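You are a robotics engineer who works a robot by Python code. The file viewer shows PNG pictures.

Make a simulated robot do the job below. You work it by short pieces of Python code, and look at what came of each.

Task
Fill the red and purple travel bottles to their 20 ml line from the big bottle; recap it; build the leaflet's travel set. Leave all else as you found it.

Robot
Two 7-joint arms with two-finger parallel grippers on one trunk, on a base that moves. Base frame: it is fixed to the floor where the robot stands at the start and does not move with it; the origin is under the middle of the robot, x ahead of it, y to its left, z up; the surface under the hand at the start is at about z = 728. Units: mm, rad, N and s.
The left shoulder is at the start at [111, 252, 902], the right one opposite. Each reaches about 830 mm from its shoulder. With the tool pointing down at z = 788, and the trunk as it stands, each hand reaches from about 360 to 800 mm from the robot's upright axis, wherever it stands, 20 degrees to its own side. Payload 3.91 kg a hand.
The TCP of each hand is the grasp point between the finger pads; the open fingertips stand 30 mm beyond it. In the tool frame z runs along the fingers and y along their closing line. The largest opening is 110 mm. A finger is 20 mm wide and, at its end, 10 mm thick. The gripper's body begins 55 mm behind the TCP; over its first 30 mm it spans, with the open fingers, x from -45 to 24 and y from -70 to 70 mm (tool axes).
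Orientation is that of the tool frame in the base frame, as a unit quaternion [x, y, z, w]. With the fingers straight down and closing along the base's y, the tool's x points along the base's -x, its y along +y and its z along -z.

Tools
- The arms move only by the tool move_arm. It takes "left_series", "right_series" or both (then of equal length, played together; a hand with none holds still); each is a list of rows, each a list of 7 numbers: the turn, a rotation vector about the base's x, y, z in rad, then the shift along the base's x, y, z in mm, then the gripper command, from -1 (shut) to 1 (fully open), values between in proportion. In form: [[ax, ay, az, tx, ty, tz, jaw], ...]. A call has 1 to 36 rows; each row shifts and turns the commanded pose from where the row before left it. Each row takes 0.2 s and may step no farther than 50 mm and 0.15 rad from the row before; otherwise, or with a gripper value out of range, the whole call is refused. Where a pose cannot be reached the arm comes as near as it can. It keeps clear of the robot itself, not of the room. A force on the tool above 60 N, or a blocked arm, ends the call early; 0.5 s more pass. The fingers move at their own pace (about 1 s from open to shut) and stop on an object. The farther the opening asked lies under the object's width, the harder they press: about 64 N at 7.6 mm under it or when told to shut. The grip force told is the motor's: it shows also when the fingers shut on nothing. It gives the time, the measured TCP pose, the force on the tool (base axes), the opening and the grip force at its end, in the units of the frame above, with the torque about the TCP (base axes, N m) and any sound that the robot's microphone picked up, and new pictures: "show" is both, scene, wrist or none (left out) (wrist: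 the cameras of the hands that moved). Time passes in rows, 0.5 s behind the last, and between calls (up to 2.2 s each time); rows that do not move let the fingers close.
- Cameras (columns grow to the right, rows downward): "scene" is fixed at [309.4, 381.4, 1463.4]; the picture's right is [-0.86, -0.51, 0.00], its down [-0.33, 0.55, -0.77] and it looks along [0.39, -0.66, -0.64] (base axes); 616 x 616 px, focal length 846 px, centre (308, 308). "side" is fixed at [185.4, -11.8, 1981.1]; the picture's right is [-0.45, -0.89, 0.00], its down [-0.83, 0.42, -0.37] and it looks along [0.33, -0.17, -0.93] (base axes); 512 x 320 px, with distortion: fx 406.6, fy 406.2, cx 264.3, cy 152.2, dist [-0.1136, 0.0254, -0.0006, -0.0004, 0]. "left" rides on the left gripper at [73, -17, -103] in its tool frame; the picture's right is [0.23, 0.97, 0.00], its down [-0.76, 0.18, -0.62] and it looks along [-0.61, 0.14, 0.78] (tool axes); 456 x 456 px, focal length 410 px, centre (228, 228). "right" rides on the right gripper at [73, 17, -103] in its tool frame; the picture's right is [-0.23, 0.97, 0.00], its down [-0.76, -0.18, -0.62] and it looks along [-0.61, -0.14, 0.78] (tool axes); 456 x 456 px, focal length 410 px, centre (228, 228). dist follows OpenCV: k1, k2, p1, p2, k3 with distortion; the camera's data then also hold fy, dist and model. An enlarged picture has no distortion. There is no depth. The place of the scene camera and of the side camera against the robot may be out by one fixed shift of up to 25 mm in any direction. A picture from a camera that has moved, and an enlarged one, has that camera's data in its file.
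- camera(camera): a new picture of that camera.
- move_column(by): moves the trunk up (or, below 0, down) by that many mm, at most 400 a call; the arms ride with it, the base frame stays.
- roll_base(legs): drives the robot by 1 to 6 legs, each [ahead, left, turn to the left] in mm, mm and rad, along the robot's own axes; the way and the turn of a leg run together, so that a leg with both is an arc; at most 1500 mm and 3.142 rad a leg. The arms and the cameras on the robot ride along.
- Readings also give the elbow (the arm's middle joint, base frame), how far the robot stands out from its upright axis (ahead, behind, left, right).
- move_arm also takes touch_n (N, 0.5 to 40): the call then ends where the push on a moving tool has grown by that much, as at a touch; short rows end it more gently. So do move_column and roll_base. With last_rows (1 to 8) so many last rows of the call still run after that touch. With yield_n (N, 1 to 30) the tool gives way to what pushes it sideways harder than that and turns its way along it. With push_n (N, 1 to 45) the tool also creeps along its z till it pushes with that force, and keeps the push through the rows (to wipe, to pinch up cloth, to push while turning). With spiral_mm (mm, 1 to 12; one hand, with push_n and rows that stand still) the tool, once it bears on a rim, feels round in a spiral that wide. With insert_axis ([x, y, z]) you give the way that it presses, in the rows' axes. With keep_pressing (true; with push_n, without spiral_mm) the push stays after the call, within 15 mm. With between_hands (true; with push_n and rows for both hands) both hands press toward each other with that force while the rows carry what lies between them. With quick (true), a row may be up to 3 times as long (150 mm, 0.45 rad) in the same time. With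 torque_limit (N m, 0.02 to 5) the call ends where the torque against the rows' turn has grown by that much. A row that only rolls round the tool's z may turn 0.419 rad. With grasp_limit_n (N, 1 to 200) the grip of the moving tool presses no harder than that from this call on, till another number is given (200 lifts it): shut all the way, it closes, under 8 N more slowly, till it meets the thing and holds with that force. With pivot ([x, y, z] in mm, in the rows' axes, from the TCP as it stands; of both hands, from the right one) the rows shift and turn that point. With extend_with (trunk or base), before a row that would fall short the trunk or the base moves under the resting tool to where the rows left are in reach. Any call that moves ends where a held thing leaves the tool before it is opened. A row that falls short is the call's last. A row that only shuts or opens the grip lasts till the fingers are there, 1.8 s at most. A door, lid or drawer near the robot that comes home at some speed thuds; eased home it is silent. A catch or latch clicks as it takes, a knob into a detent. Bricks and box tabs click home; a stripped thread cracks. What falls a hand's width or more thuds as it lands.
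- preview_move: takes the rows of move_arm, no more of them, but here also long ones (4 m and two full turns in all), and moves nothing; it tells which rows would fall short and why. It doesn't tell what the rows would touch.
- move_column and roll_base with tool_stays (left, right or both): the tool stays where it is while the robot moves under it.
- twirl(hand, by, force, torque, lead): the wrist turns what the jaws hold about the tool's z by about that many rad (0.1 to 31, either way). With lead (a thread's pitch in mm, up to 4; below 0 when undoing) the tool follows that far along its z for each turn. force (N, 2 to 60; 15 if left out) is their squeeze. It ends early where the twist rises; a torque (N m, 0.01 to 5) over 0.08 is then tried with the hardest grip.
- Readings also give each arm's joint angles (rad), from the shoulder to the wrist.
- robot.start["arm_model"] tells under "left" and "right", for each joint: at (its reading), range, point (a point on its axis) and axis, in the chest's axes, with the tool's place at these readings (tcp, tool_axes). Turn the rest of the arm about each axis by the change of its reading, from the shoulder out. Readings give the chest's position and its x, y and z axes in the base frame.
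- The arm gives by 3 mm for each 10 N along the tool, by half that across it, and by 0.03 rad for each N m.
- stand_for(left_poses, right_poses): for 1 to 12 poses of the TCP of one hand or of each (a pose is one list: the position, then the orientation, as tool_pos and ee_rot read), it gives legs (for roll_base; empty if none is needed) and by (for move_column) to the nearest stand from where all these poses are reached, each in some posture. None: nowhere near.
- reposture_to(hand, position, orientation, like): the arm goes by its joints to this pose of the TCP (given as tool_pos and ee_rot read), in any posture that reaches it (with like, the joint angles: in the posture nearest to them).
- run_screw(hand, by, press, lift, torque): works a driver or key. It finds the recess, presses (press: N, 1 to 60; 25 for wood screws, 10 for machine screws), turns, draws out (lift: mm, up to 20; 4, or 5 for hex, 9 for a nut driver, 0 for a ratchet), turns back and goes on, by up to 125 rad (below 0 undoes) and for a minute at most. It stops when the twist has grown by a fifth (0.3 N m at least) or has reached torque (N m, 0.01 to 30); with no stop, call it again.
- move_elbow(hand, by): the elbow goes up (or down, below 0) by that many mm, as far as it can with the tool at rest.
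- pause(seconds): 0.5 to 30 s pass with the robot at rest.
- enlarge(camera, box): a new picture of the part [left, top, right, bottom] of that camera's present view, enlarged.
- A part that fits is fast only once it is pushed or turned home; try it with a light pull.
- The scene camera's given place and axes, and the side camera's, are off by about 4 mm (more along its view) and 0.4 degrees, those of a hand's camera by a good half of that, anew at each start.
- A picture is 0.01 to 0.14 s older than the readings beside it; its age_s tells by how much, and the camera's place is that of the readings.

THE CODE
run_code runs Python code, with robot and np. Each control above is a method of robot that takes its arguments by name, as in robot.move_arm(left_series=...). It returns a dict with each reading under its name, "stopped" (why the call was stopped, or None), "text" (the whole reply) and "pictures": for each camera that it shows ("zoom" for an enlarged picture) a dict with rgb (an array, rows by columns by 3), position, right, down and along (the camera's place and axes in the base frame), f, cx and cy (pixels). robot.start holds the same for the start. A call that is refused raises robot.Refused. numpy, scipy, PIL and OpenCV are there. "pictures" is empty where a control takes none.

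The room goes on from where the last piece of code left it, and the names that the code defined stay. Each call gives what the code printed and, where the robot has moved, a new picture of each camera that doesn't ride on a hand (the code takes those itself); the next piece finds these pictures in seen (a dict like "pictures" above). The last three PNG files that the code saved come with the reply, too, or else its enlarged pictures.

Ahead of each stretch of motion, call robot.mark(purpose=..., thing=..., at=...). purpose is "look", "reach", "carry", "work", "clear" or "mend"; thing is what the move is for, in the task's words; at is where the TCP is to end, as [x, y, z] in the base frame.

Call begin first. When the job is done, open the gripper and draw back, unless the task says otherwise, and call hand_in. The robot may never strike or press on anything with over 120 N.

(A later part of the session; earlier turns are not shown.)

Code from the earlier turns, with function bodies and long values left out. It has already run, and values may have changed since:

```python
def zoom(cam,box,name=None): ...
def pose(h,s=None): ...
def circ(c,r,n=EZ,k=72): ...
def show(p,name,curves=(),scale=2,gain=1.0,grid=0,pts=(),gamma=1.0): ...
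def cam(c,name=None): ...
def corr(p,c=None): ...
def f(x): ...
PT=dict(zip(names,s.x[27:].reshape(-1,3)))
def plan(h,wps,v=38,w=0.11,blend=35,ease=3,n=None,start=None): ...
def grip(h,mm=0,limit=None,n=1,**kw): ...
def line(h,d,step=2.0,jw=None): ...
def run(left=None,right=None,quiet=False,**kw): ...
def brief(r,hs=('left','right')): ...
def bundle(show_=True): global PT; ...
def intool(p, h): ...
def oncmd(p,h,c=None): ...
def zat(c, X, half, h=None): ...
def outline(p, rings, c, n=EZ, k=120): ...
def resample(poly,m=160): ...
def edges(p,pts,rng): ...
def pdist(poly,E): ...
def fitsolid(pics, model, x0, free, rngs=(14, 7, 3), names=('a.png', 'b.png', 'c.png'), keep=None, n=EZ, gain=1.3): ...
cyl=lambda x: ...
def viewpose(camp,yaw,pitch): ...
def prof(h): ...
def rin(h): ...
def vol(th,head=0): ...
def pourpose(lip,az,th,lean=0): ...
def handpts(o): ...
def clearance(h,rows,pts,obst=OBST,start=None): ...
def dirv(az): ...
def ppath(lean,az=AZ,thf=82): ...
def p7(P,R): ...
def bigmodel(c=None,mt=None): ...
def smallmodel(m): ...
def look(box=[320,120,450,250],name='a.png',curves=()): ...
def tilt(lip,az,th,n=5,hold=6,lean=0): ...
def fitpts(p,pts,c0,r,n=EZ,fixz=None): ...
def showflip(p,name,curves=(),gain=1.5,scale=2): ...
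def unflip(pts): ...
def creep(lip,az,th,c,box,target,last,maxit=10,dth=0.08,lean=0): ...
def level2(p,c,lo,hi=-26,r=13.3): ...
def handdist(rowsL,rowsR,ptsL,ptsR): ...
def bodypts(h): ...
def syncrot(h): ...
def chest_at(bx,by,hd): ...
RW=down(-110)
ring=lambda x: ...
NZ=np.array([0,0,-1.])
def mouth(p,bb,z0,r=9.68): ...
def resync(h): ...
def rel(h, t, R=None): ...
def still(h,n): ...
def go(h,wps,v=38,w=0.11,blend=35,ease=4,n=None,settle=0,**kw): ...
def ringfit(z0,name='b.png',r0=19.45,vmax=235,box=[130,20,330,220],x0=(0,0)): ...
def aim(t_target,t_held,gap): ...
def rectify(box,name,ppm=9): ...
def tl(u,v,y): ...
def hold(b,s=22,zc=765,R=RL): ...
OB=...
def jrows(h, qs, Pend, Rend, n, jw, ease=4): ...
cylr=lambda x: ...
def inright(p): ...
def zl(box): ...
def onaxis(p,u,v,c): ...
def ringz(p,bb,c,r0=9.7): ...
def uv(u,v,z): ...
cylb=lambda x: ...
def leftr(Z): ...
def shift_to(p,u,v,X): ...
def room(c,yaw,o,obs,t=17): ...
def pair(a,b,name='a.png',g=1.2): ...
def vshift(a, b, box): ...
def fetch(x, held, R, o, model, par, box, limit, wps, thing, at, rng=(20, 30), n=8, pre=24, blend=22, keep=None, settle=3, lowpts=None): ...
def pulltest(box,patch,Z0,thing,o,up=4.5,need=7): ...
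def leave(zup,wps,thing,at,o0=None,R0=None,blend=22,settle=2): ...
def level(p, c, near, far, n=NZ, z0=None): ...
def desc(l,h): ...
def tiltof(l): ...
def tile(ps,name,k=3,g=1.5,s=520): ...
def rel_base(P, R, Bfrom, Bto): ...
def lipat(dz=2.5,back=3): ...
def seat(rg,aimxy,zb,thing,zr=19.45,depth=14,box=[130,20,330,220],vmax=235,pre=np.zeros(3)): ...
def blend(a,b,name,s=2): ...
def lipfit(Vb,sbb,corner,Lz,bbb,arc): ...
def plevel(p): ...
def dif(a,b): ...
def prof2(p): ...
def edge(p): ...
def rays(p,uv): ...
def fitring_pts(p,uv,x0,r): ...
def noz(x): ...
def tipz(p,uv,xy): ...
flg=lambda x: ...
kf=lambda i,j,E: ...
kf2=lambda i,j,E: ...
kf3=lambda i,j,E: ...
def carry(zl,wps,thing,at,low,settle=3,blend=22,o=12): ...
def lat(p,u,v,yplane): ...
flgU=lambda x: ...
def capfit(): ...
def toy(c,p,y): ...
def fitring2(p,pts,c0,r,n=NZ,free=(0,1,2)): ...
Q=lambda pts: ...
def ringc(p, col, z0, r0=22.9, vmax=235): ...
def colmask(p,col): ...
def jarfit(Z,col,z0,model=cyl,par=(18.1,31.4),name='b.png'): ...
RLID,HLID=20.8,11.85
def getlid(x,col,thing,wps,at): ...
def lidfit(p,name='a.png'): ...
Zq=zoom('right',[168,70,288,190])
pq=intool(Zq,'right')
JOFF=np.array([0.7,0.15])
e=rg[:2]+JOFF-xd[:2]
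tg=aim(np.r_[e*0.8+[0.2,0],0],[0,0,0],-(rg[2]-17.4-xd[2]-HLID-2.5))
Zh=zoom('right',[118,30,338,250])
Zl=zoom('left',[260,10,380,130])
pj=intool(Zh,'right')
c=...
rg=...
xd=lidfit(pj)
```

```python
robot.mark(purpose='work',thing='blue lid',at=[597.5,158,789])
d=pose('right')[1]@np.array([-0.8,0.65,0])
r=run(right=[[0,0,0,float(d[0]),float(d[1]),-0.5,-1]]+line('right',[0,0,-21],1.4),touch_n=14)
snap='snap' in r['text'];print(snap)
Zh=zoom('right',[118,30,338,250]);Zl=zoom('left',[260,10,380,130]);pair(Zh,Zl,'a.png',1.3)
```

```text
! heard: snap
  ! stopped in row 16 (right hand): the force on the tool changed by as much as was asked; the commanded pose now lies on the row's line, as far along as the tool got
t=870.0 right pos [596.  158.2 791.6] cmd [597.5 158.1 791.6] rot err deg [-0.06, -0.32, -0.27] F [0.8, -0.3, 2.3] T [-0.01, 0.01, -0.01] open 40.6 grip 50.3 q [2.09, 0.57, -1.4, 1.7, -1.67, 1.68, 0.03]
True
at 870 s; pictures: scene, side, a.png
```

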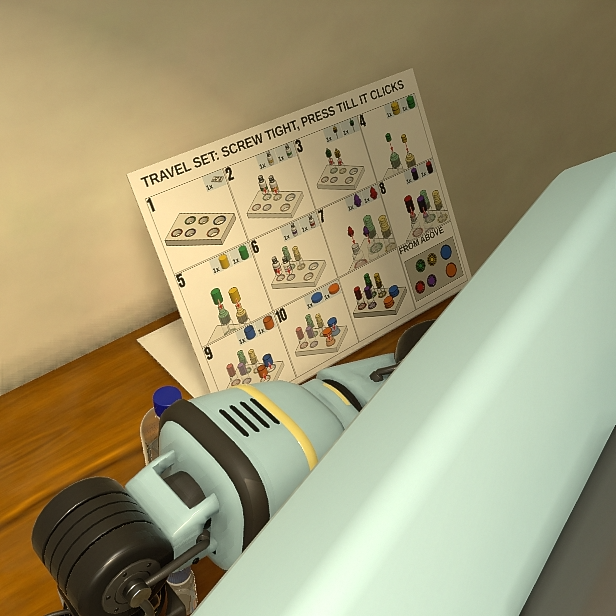

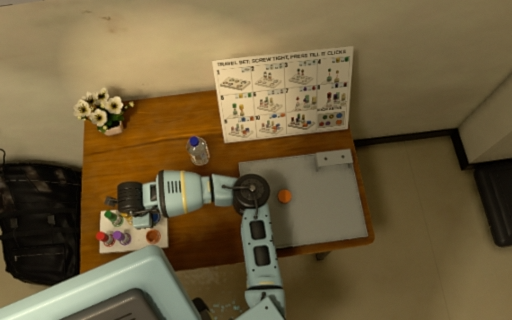

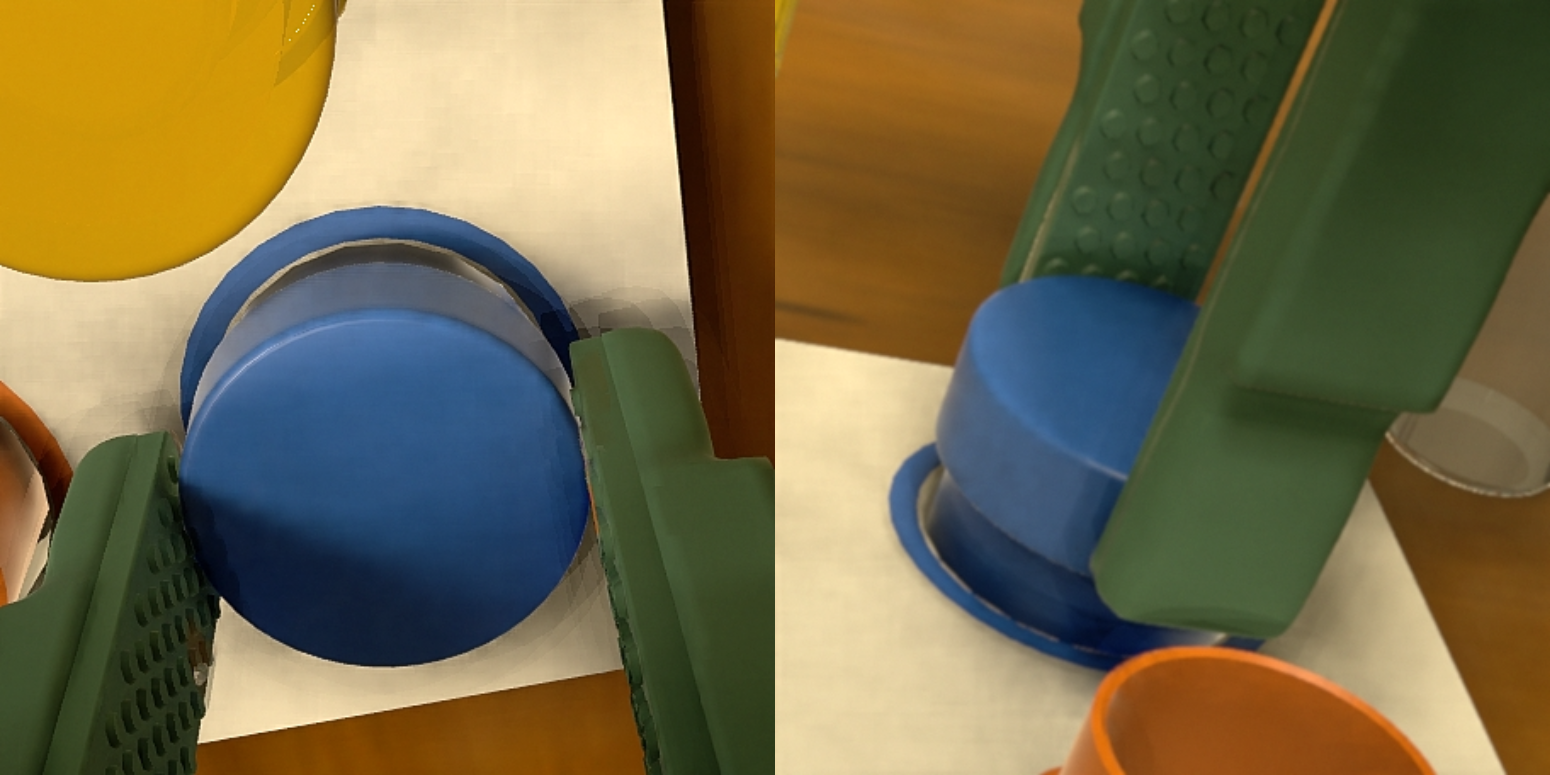

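```python
Z0=zoom('left',[270,50,350,130])
r=run(right=line('right',[0,0,10.4],3.5)+still('right',1))
Z1=zoom('left',[270,50,350,130]);pair(Z0,Z1,'a.png',1.5)
pair(Zh,zoom('right',[118,30,338,250]),'b.png',1.3)
```

```text
t=870.9 right pos [596.3 156.1 800.7] cmd [597.5 158.1 802. ] rot err deg [-0.06, -0.32, -0.2] F [-0.1, 0.3, 0.1] T [0.03, 0.02, -0.05] open 40.6 grip 50.2 q [2.1, 0.57, -1.39, 1.7, -1.65, 1.7, 0.03]
at 871 s; pictures: scene, side, a.png, b.png
```

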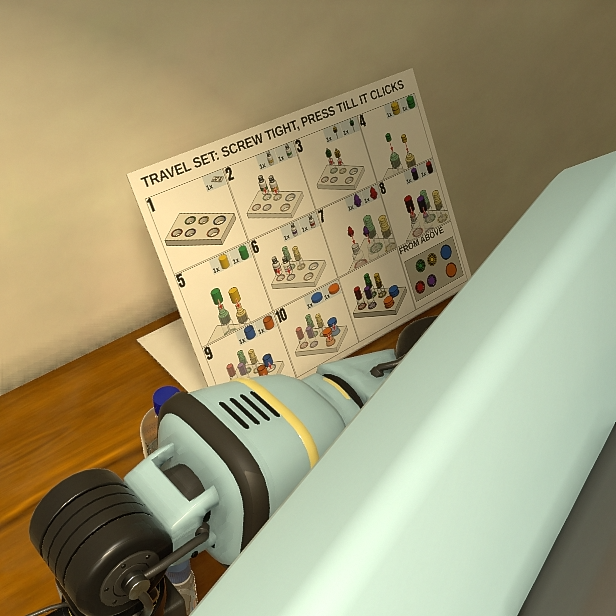

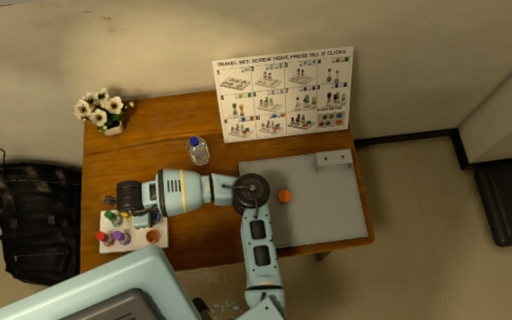

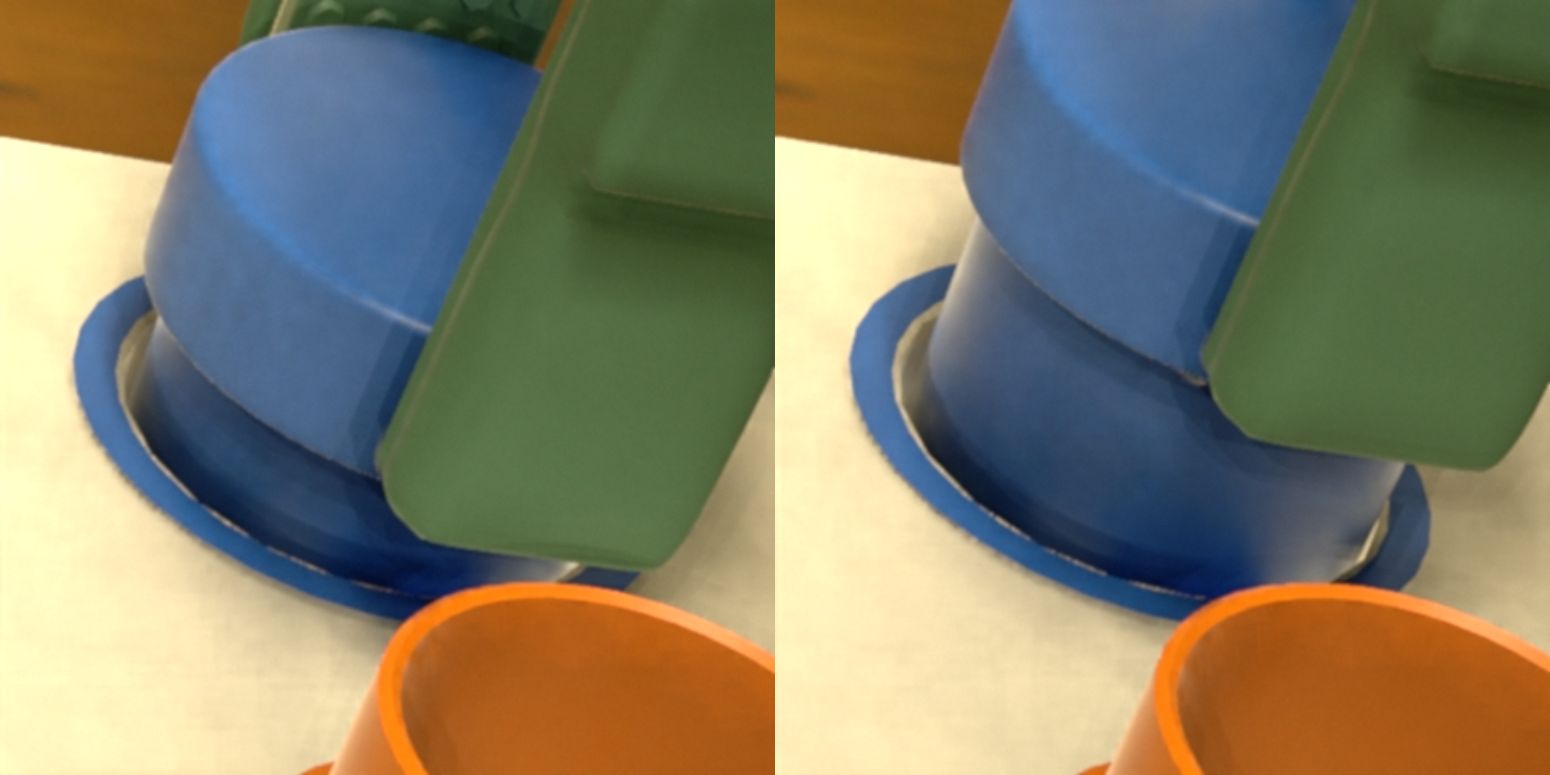

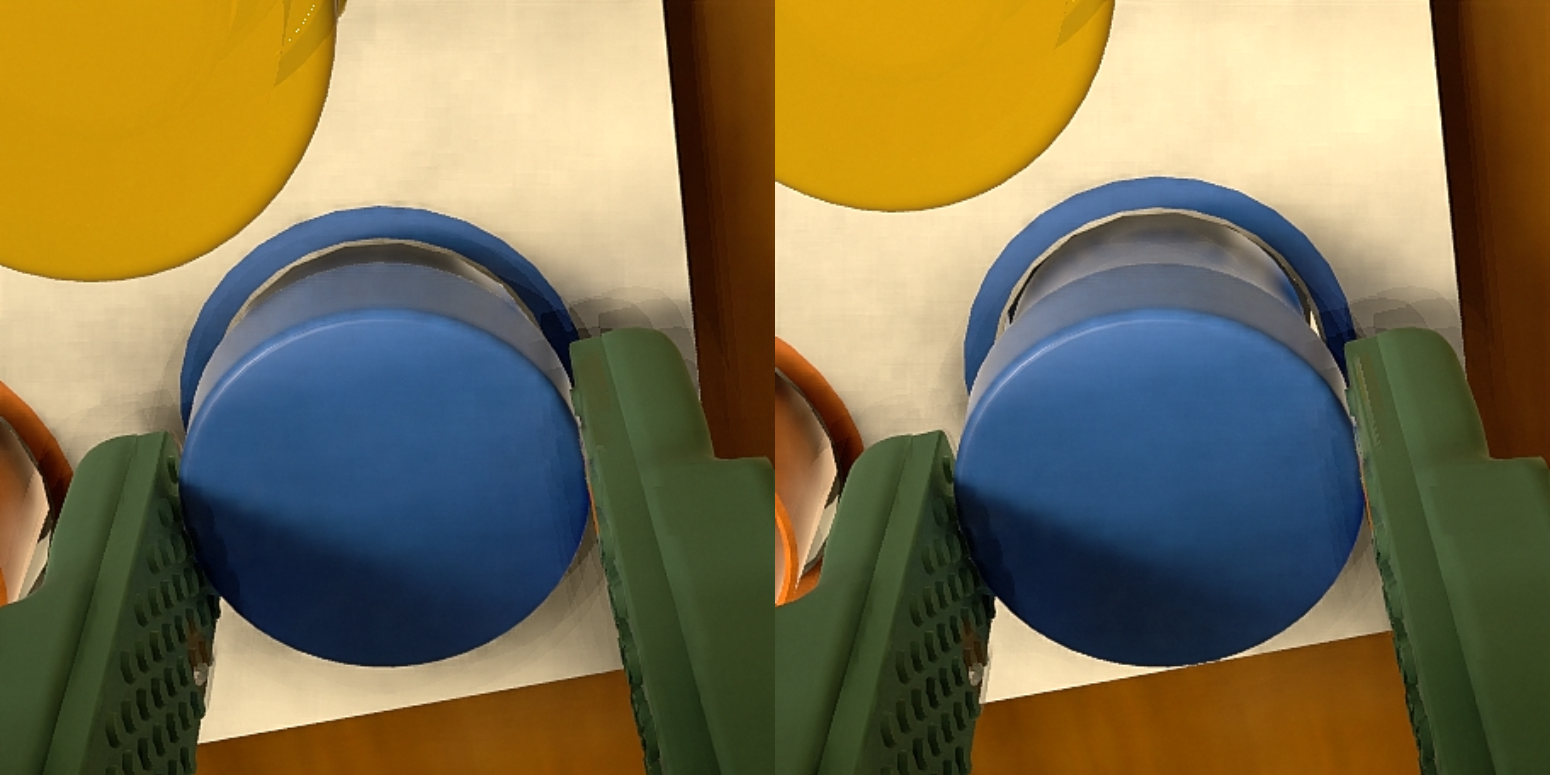

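```python
d=pose('right')[1]@np.array([0.3,0,0])
r=run(right=[[0,0,0,float(d[0]),float(d[1]),-1.5,-1]]+line('right',[0,0,-14.5],2.1),touch_n=5)
Z2=zoom('left',[270,50,350,130]);pair(Z0,Z2,'a.png',1.5)
```

```text
! stopped in row 7 (right hand): the force on the tool changed by as much as was asked; the commanded pose now lies on the row's line, as far along as the tool got
t=872.9 right pos [596.8 158.1 792.6] cmd [597.6 158.3 792.6] rot err deg [-0.06, -0.32, -0.2] F [-0.6, 0.2, 1.0] T [0.01, -0.01, -0.01] open 40.6 grip 50.5 q [2.09, 0.57, -1.4, 1.7, -1.67, 1.69, 0.03]
at 873 s; pictures: scene, side, a.png
```

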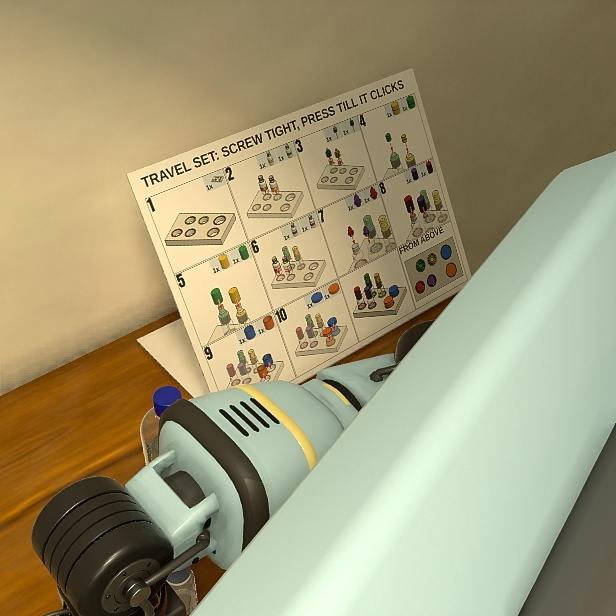

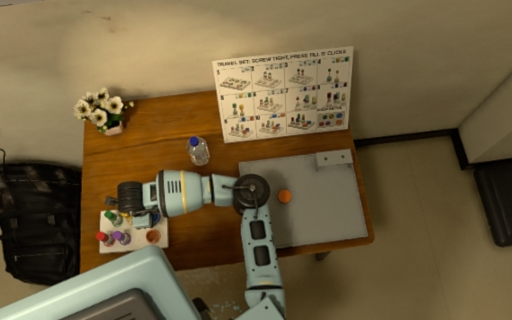

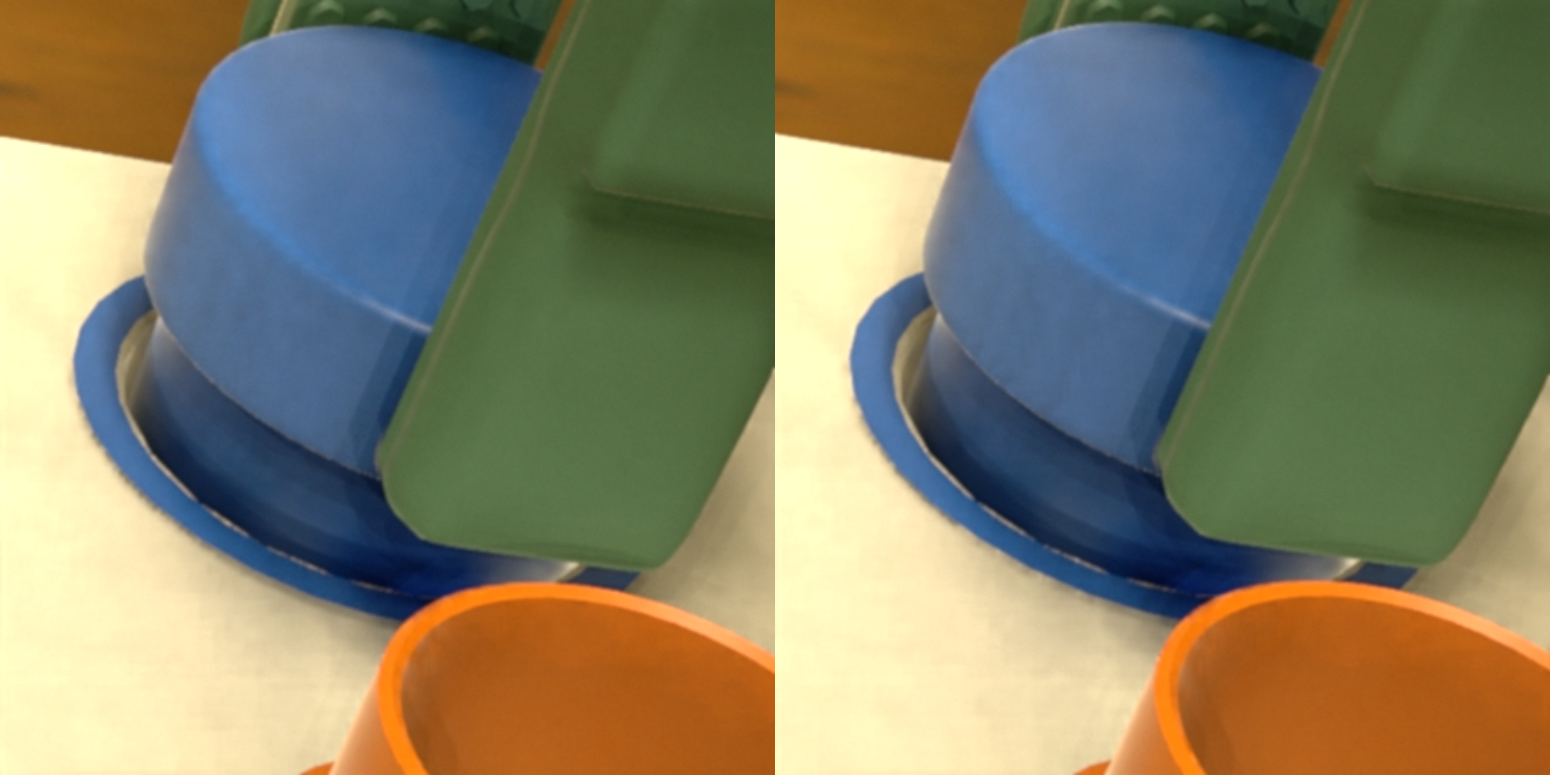

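```python
robot.mark(purpose='clear',thing='blue lid',at=[597.6,158.3,822])
grip('right',48,quiet=True)
OB['bj']=(np.array([597.,158.,769.]),20.9)
hv=np.r_[PT['olid'][:2],795]
ok=leave(820,[([548,60,844],RW,52),([500,-110,838],RW,54),(hv+[4,16,20],RW,56),(hv,RW,56)],'orange lid',np.r_[hv[:2],769],blend=22)
Zc=zoom('right',[138,60,318,240]);pair(Zc,cam('left'),'a.png',1.2)
x=jarfit(Zc,'orange',48,model=cylr,par=(RLID,HLID))
```

```text
{'g': (77.7, 0), 'y': (32.6, 0), 'b1': (15.2, 7), 'b2': (33.8, 3), 'big': (111.8, 6), 'bigcap': (114.3, 6), 'r': (104.4, 0), 'p': (59.2, 0), 'rack0': (107.2, 14), 'rack1': (121.2, 14), 'rack2': (136.7, 16), 'rack3': (153.1, 14), 'rack4': (170.3, 14), 'rack5': (188.0, 14), 'bj': (8.2, 0), 'oj': (7.3, 0)} zmin 765.0
  ! right_mean force: [-0.14, 0.08, -0.34]
t=876.9 right pos [ 472.2 -237.1  792.5] cmd [ 475.  -236.5  795. ] rot err deg [-0.16, 0.03, -0.2] F [0.0, -0.3, 0.9] T [-0.02, 0.02, 0.01] open 55.9 grip 0.0 q [1.93, 1.73, -1.31, 2.03, -1.54, 1.54, -0.77]
coarse (array([ 0.6,  3.1, 48.1]), 1.5)
fit [0.63, 3.17, 46.63, 20.8, 11.85] inliers 0.99
at 877 s; pictures: scene, side, a.png, b.png
```

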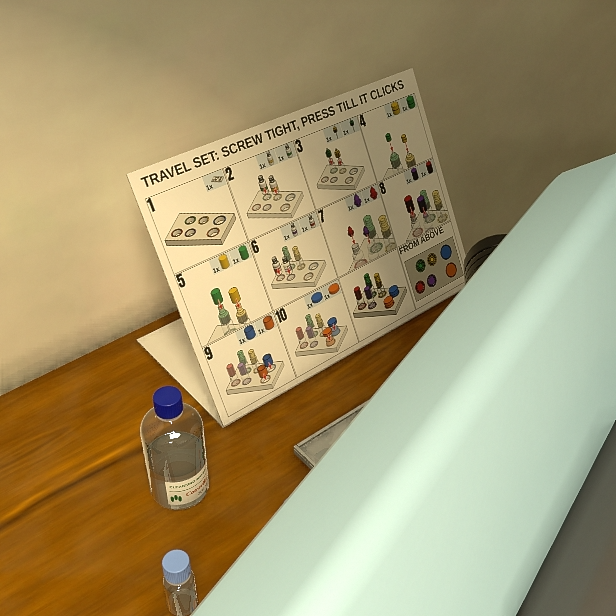

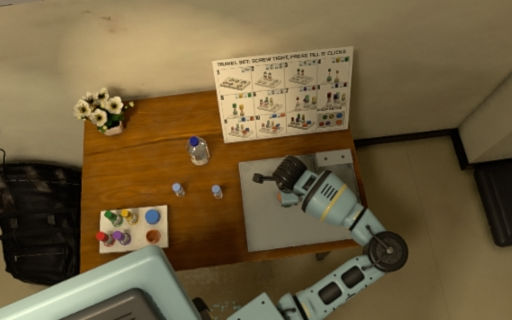

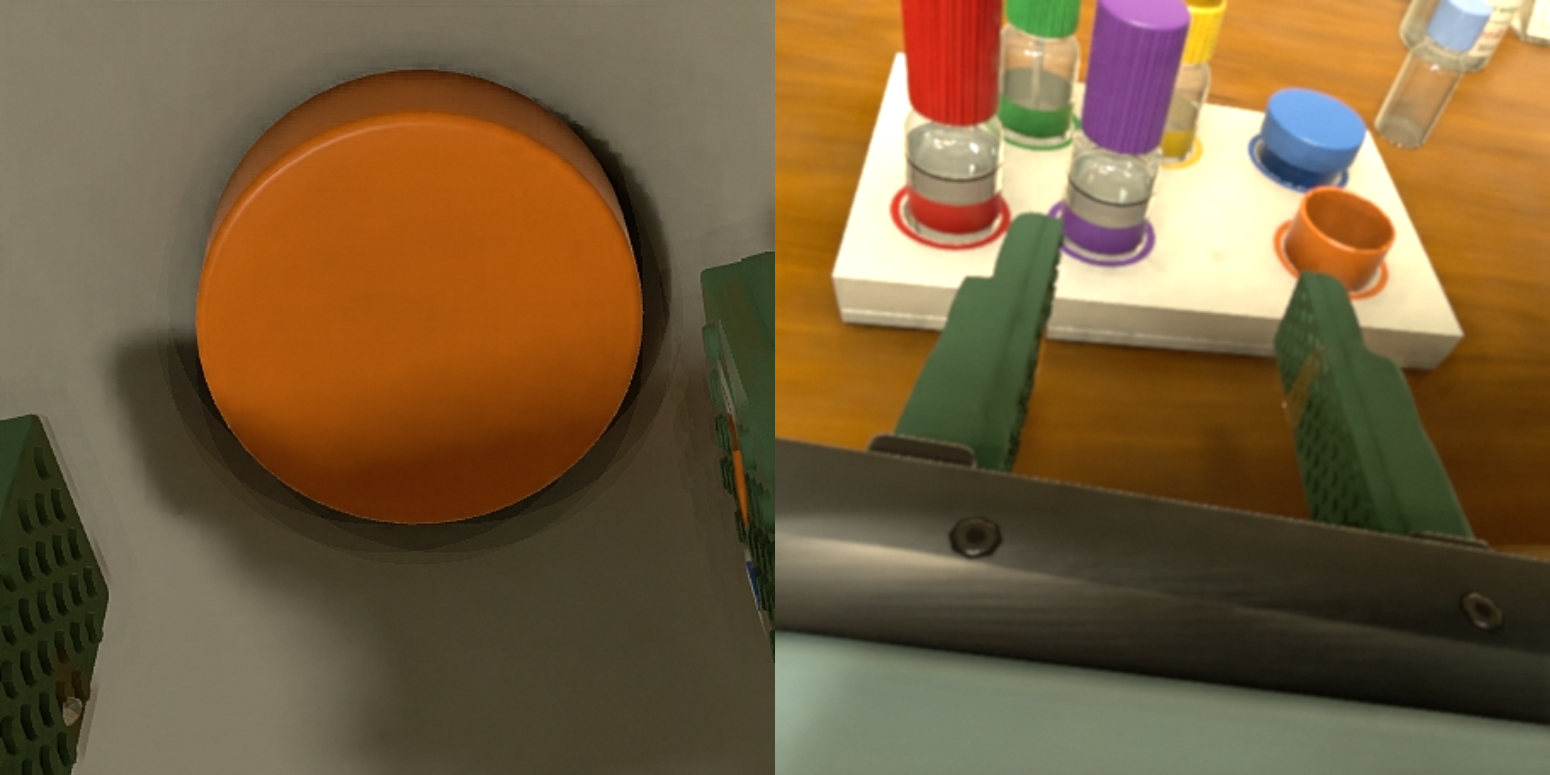

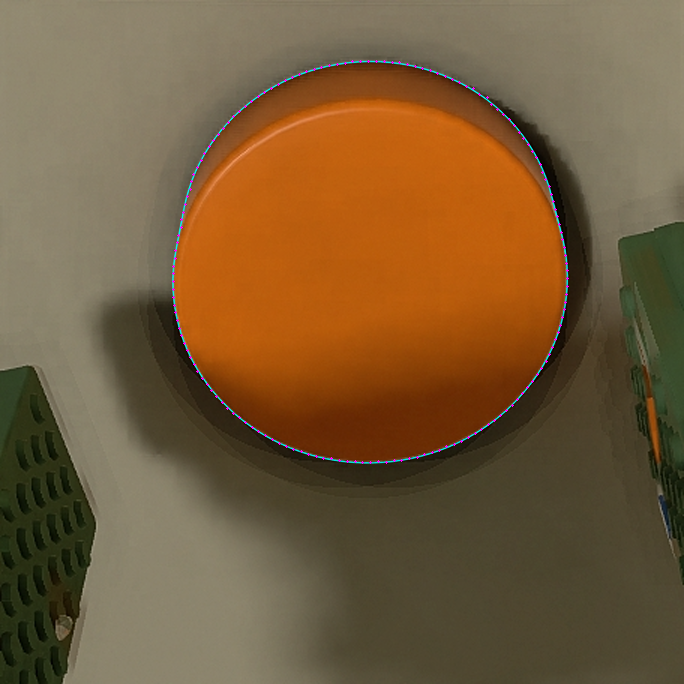

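```python
xx=x.copy();xx[1]=1.8
OJp=np.array([541.5,180.0])
r=getlid(xx,'orange','orange lid',[800,([492,-60,828],RW,None),([*(OJp+[-8,-28]),830],RW,None),([*OJp,823],RW,None),([*OJp,812],RW,None)],[*OJp,791])
Zh=zoom('right',[118,30,338,250]);Zl=zoom('left',[275,50,415,190]);pair(Zh,Zl,'a.png',1.3)
```

```text
t=878.8 right pos [ 477.2 -237.1  768.8] cmd [ 477.3 -237.   769.4] rot err deg [-0.16, 0.03, -0.2] F [-0.4, 0.3, 0.6] T [-0.02, 0.0, 0.04] open 54.7 grip 0.1 q [1.89, 1.71, -1.34, 2.02, -1.57, 1.47, -0.77]
coarse (array([-2.3, -1.2, 23.3]), 1.2)
fit [-2.05, -1.17, 21.71, 20.8, 11.85] inliers 0.99
t=879.8 right pos [ 476.  -237.2  768.3] cmd [ 476.3 -238.3  769. ] rot err deg [-0.25, -0.04, -0.2] F [0.8, 1.0, 0.2] T [-0.02, -0.05, 0.0] open 40.8 grip 50.5 q [1.89, 1.72, -1.34, 2.02, -1.57, 1.46, -0.77]
{'g': (81.4, 19), 'y': (42.1, 19), 'b1': (38.6, 7), 'b2': (73.4, 10), 'big': (128.6, 8), 'bigcap': (135.7, 8), 'r': (102.7, 15), 'p': (53.7, 19), 'rack0': (94.0, 0), 'rack1': (109.5, 0), 'rack2': (126.2, 0), 'rack3': (143.7, 0), 'rack4': (161.7, 0), 'rack5': (180.2, 0), 'bj': (16.1, 19), 'oj': (14.1, 16)} zmin 738.9
  ! right_mean force: [0.3, 0.12, 0.06]
t=883.9 right pos [540.9 178.6 810.5] cmd [541.5 180.  812. ] rot err deg [-0.16, 0.03, -0.2] F [0.0, -0.4, 0.0] T [-0.02, -0.03, -0.01] open 40.8 grip 51.1 q [2.11, 0.56, -1.38, 1.88, -1.62, 1.73, 0.23]
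at 884 s; pictures: scene, side, c.png, a.png
```

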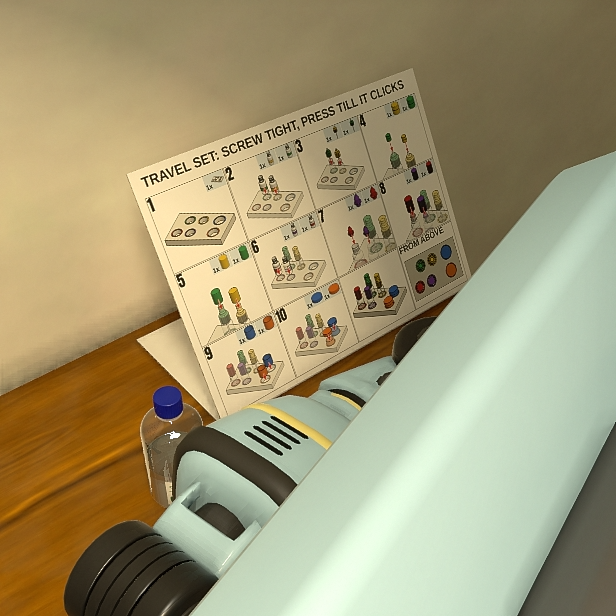

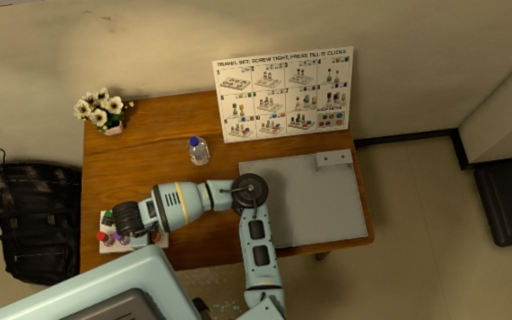

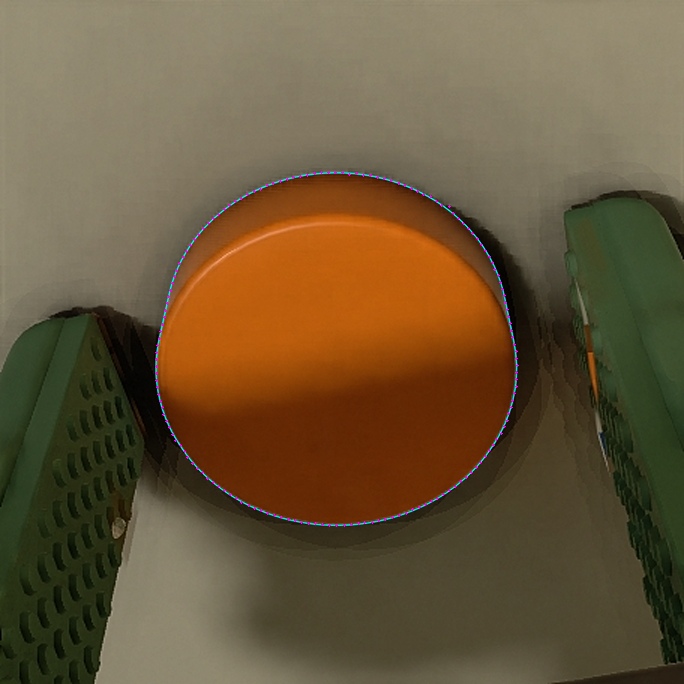

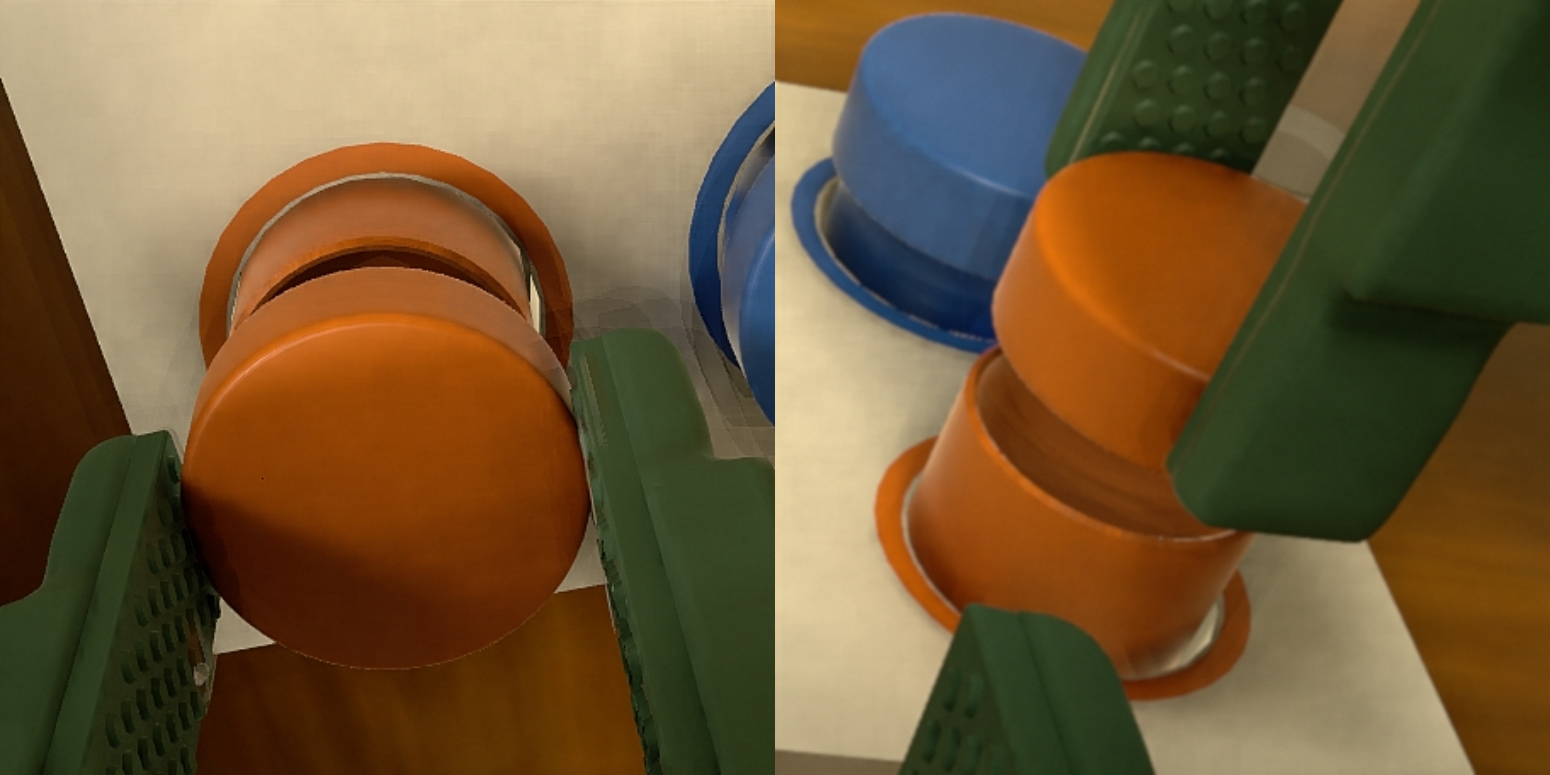

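```python
pj=intool(Zh,'right');xd=lidfit(pj)
c=fitring2(pj,np.array([(199,325),(207,267),(245,202),(308,157),(386,142),(465,158),(530,207),(566,269),(573,315)])/1.7,[0,0,64],22.9);print(c)
rg=fitsolid([pj],ring,[*c[0],22.9],[0,1,2],rngs=(4,3),keep=lambda i,j,E:E[:,1]<195,n=NZ,names=['b.png'])[:3]
Zq=zoom('right',[168,70,288,190]);pq=intool(Zq,'right')
show(pq,'c.png',curves=[circ(rg-[0,0,17.4],18.1,NZ,100)],scale=2,gain=1.3,grid=50)
```

```text
fit [-0.38, -0.27, 21.62, 20.8, 11.85] inliers 0.98
(array([ 0.2, -0.2, 62.9]), 0.5)
fit [0.1, -0.16, 62.69, 22.9] inliers 1.0
at 884 s; pictures: a.png, b.png, c.png
```

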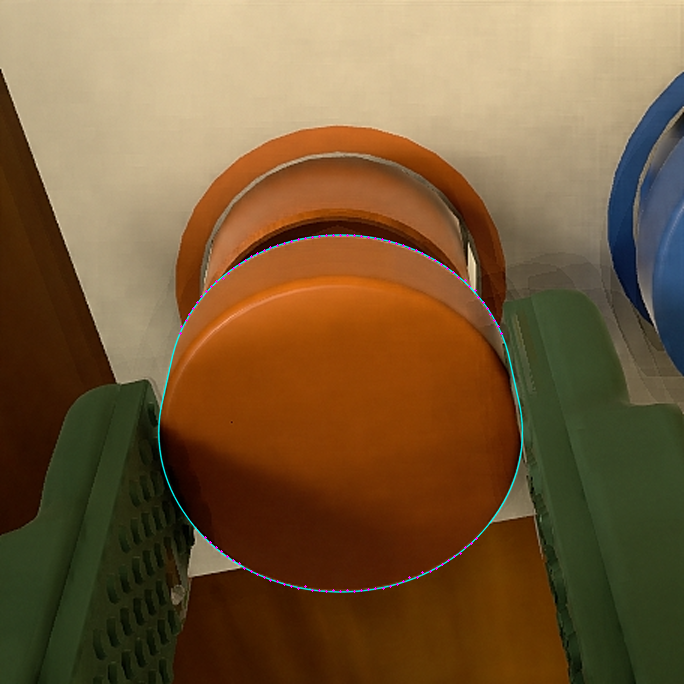

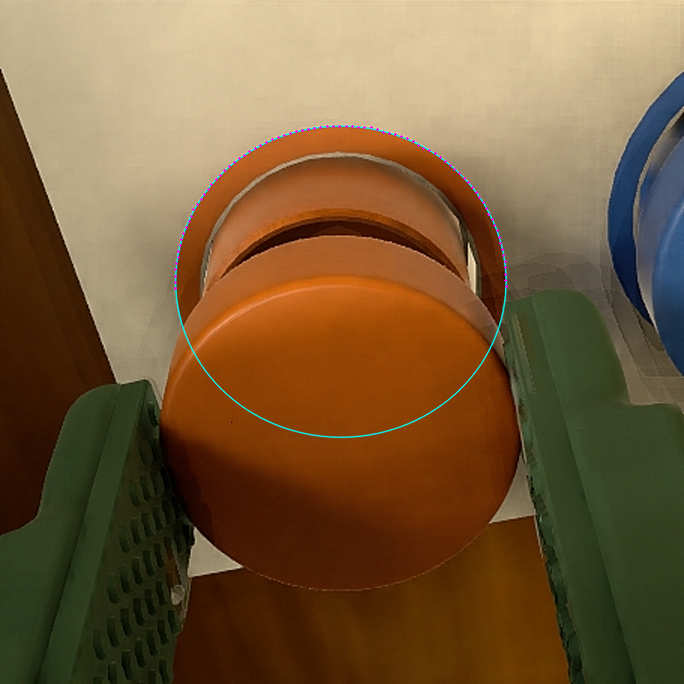

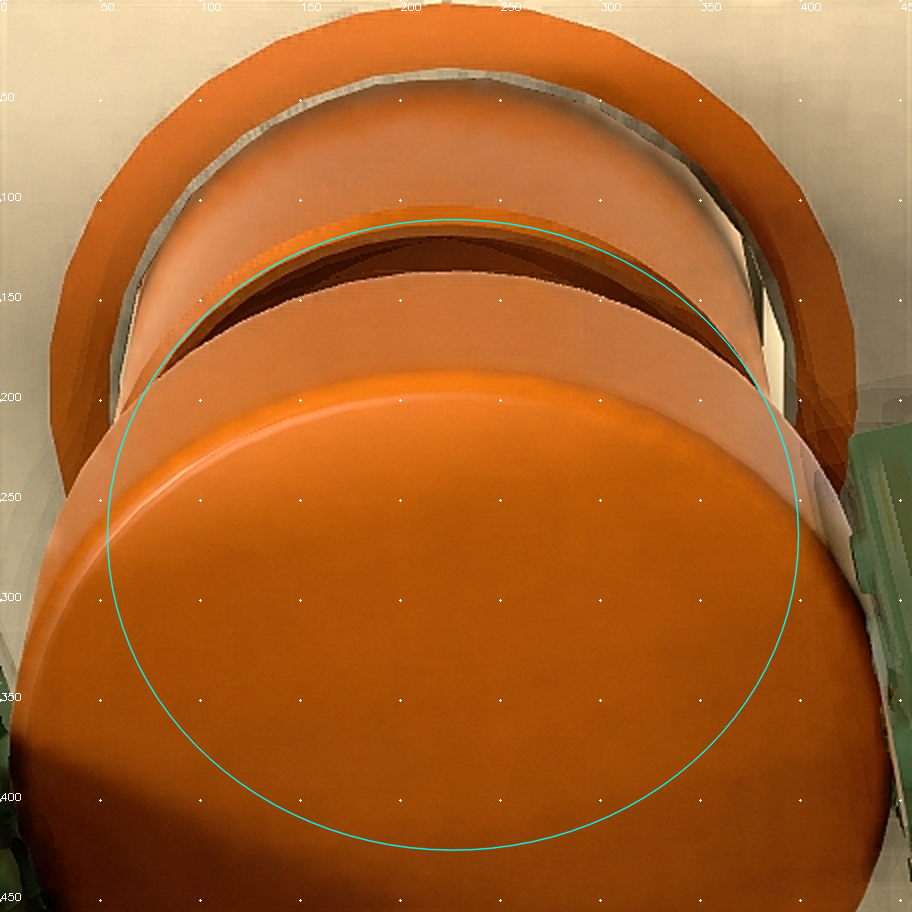

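```python
JOFF=np.array([0.6,-0.45]);e=rg[:2]+JOFF-xd[:2];print(e)
tg=aim(np.r_[e*0.5,0],[0,0,0],-(rg[2]-17.4-xd[2]-HLID-2.0))
r=go('right',[(tg,RW,None)],n=5,ease=2,settle=2)
Zh=zoom('right',[118,30,338,250]);Zl=zoom('left',[275,50,415,190]);pair(Zh,Zl,'a.png',1.3)
pj=intool(Zh,'right')
rg=fitsolid([pj],ring,[-0.8,0.1,53,22.9],[0,1,2],rngs=(9,5,3,2),keep=lambda i,j,E:E[:,1]<np.where(E[:,0]<228,212,192),n=NZ,names=['b.png'])[:3]
print(rg[:2]+JOFF-xd[:2],rg[2]-17.4-xd[2]-HLID)
```

```text
[ 1.1 -0.3]
  ! right_mean force: [-0.14, 0.31, -0.26]
t=885.4 right pos [540.4 180.1 800.6] cmd [541.5 180.6 802.2] rot err deg [-0.16, 0.03, -0.2] F [0.8, -0.6, 0.0] T [0.0, -0.01, 0.0] open 40.8 grip 50.1 q [2.09, 0.56, -1.39, 1.87, -1.64, 1.72, 0.22]
fit [-0.96, -0.43, 53.21, 22.9] inliers 1.0
[ 0.  -0.6] 2.343786325406322
at 885 s; pictures: scene, side, a.png, b.png
```

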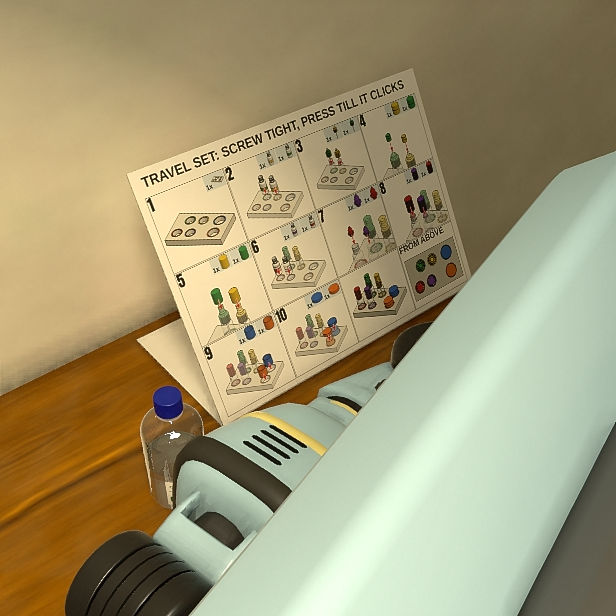

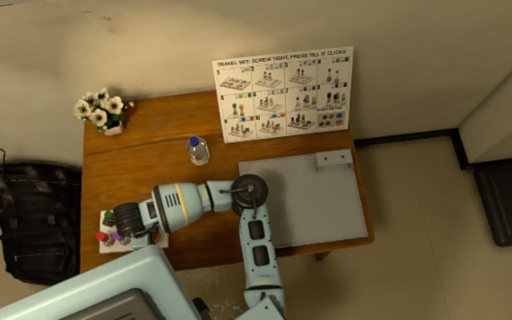

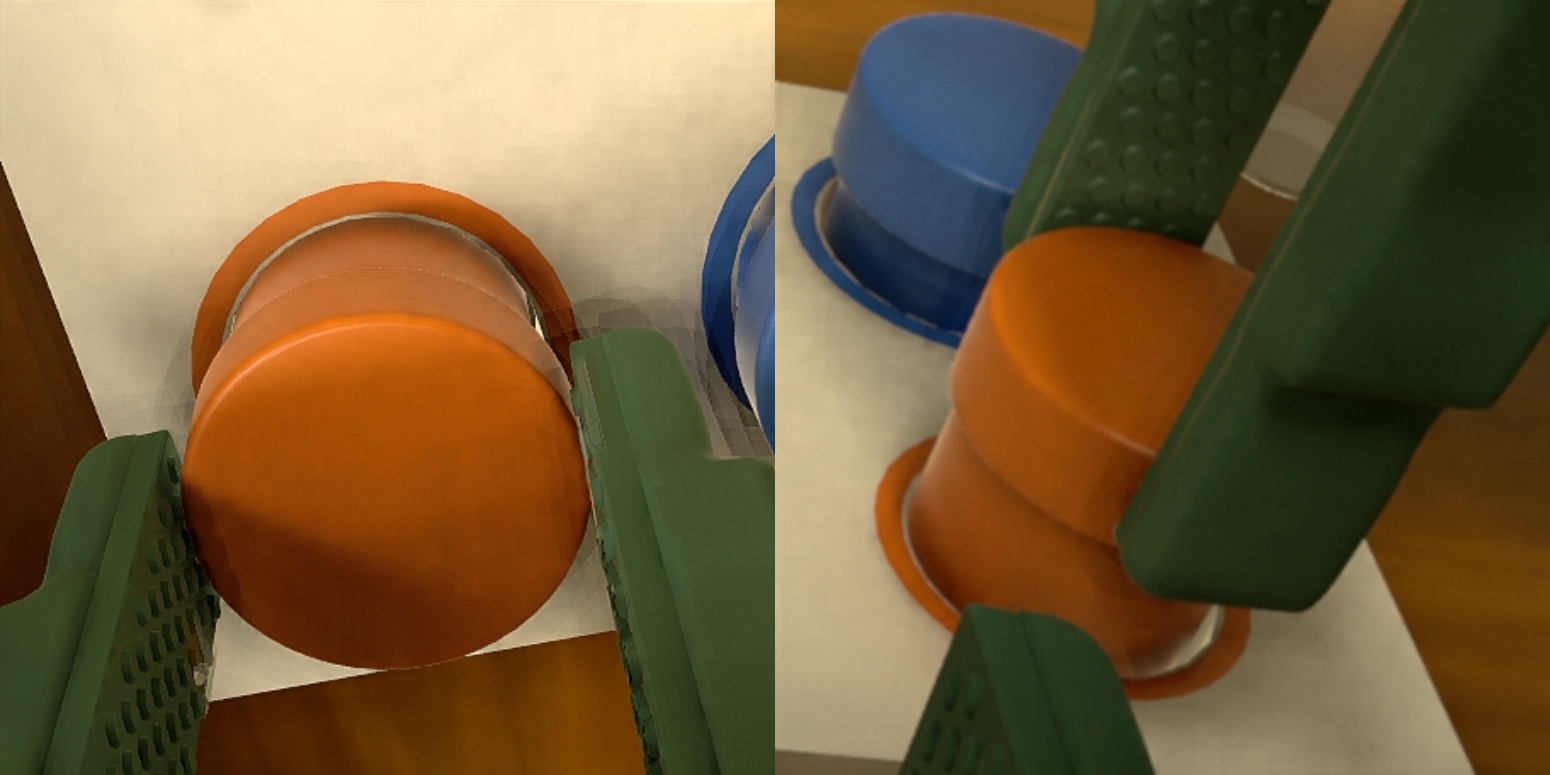

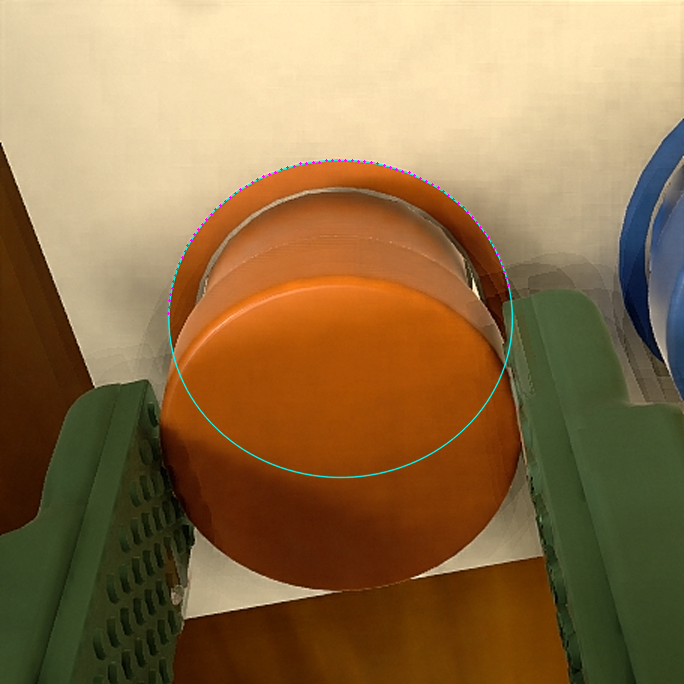

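```python
robot.mark(purpose='work',thing='orange lid',at=[541.2,180.6,791.5])
Zpre=zoom('left',[285,100,375,190])
d=pose('right')[1]@np.array([-0.1,-0.35,0])
r=run(right=[[0,0,0,float(d[0]),float(d[1]),-1.0,-1]]+line('right',[0,0,-22],1.4),touch_n=14)
snap='snap' in r['text'];print(snap)
Z0=zoom('left',[285,100,375,190]);Zh=zoom('right',[118,30,338,250])
if snap:
    r=run(right=line('right',[0,0,11.5],3.9)+still('right',1))
    Z1=zoom('left',[285,100,375,190]);pair(Zpre,Z1,'a.png',1.5);pair(Zh,zoom('right',[118,30,338,250]),'b.png',1.3)
else: pair(Zh,Z0,'a.png',1.3)
```

```text
! heard: snap
  ! stopped in row 14 (right hand): the force on the tool changed by as much as was asked; the commanded pose now lies on the row's line, as far along as the tool got
t=888.7 right pos [538.9 180.6 791.5] cmd [541.2 180.6 791.6] rot err deg [0.01, -0.41, -0.27] F [0.3, -0.3, 2.5] T [0.0, -0.01, 0.02] open 40.8 grip 50.1 q [2.08, 0.56, -1.4, 1.88, -1.66, 1.7, 0.23]
True
t=889.8 right pos [539.6 179.7 801. ] cmd [541.2 180.6 803.1] rot err deg [-0.25, -0.04, -0.2] F [-0.3, -0.8, -0.1] T [-0.01, 0.0, 0.0] open 40.8 grip 49.8 q [2.09, 0.55, -1.38, 1.87, -1.64, 1.72, 0.23]
at 890 s; pictures: scene, side, a.png, b.png
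```

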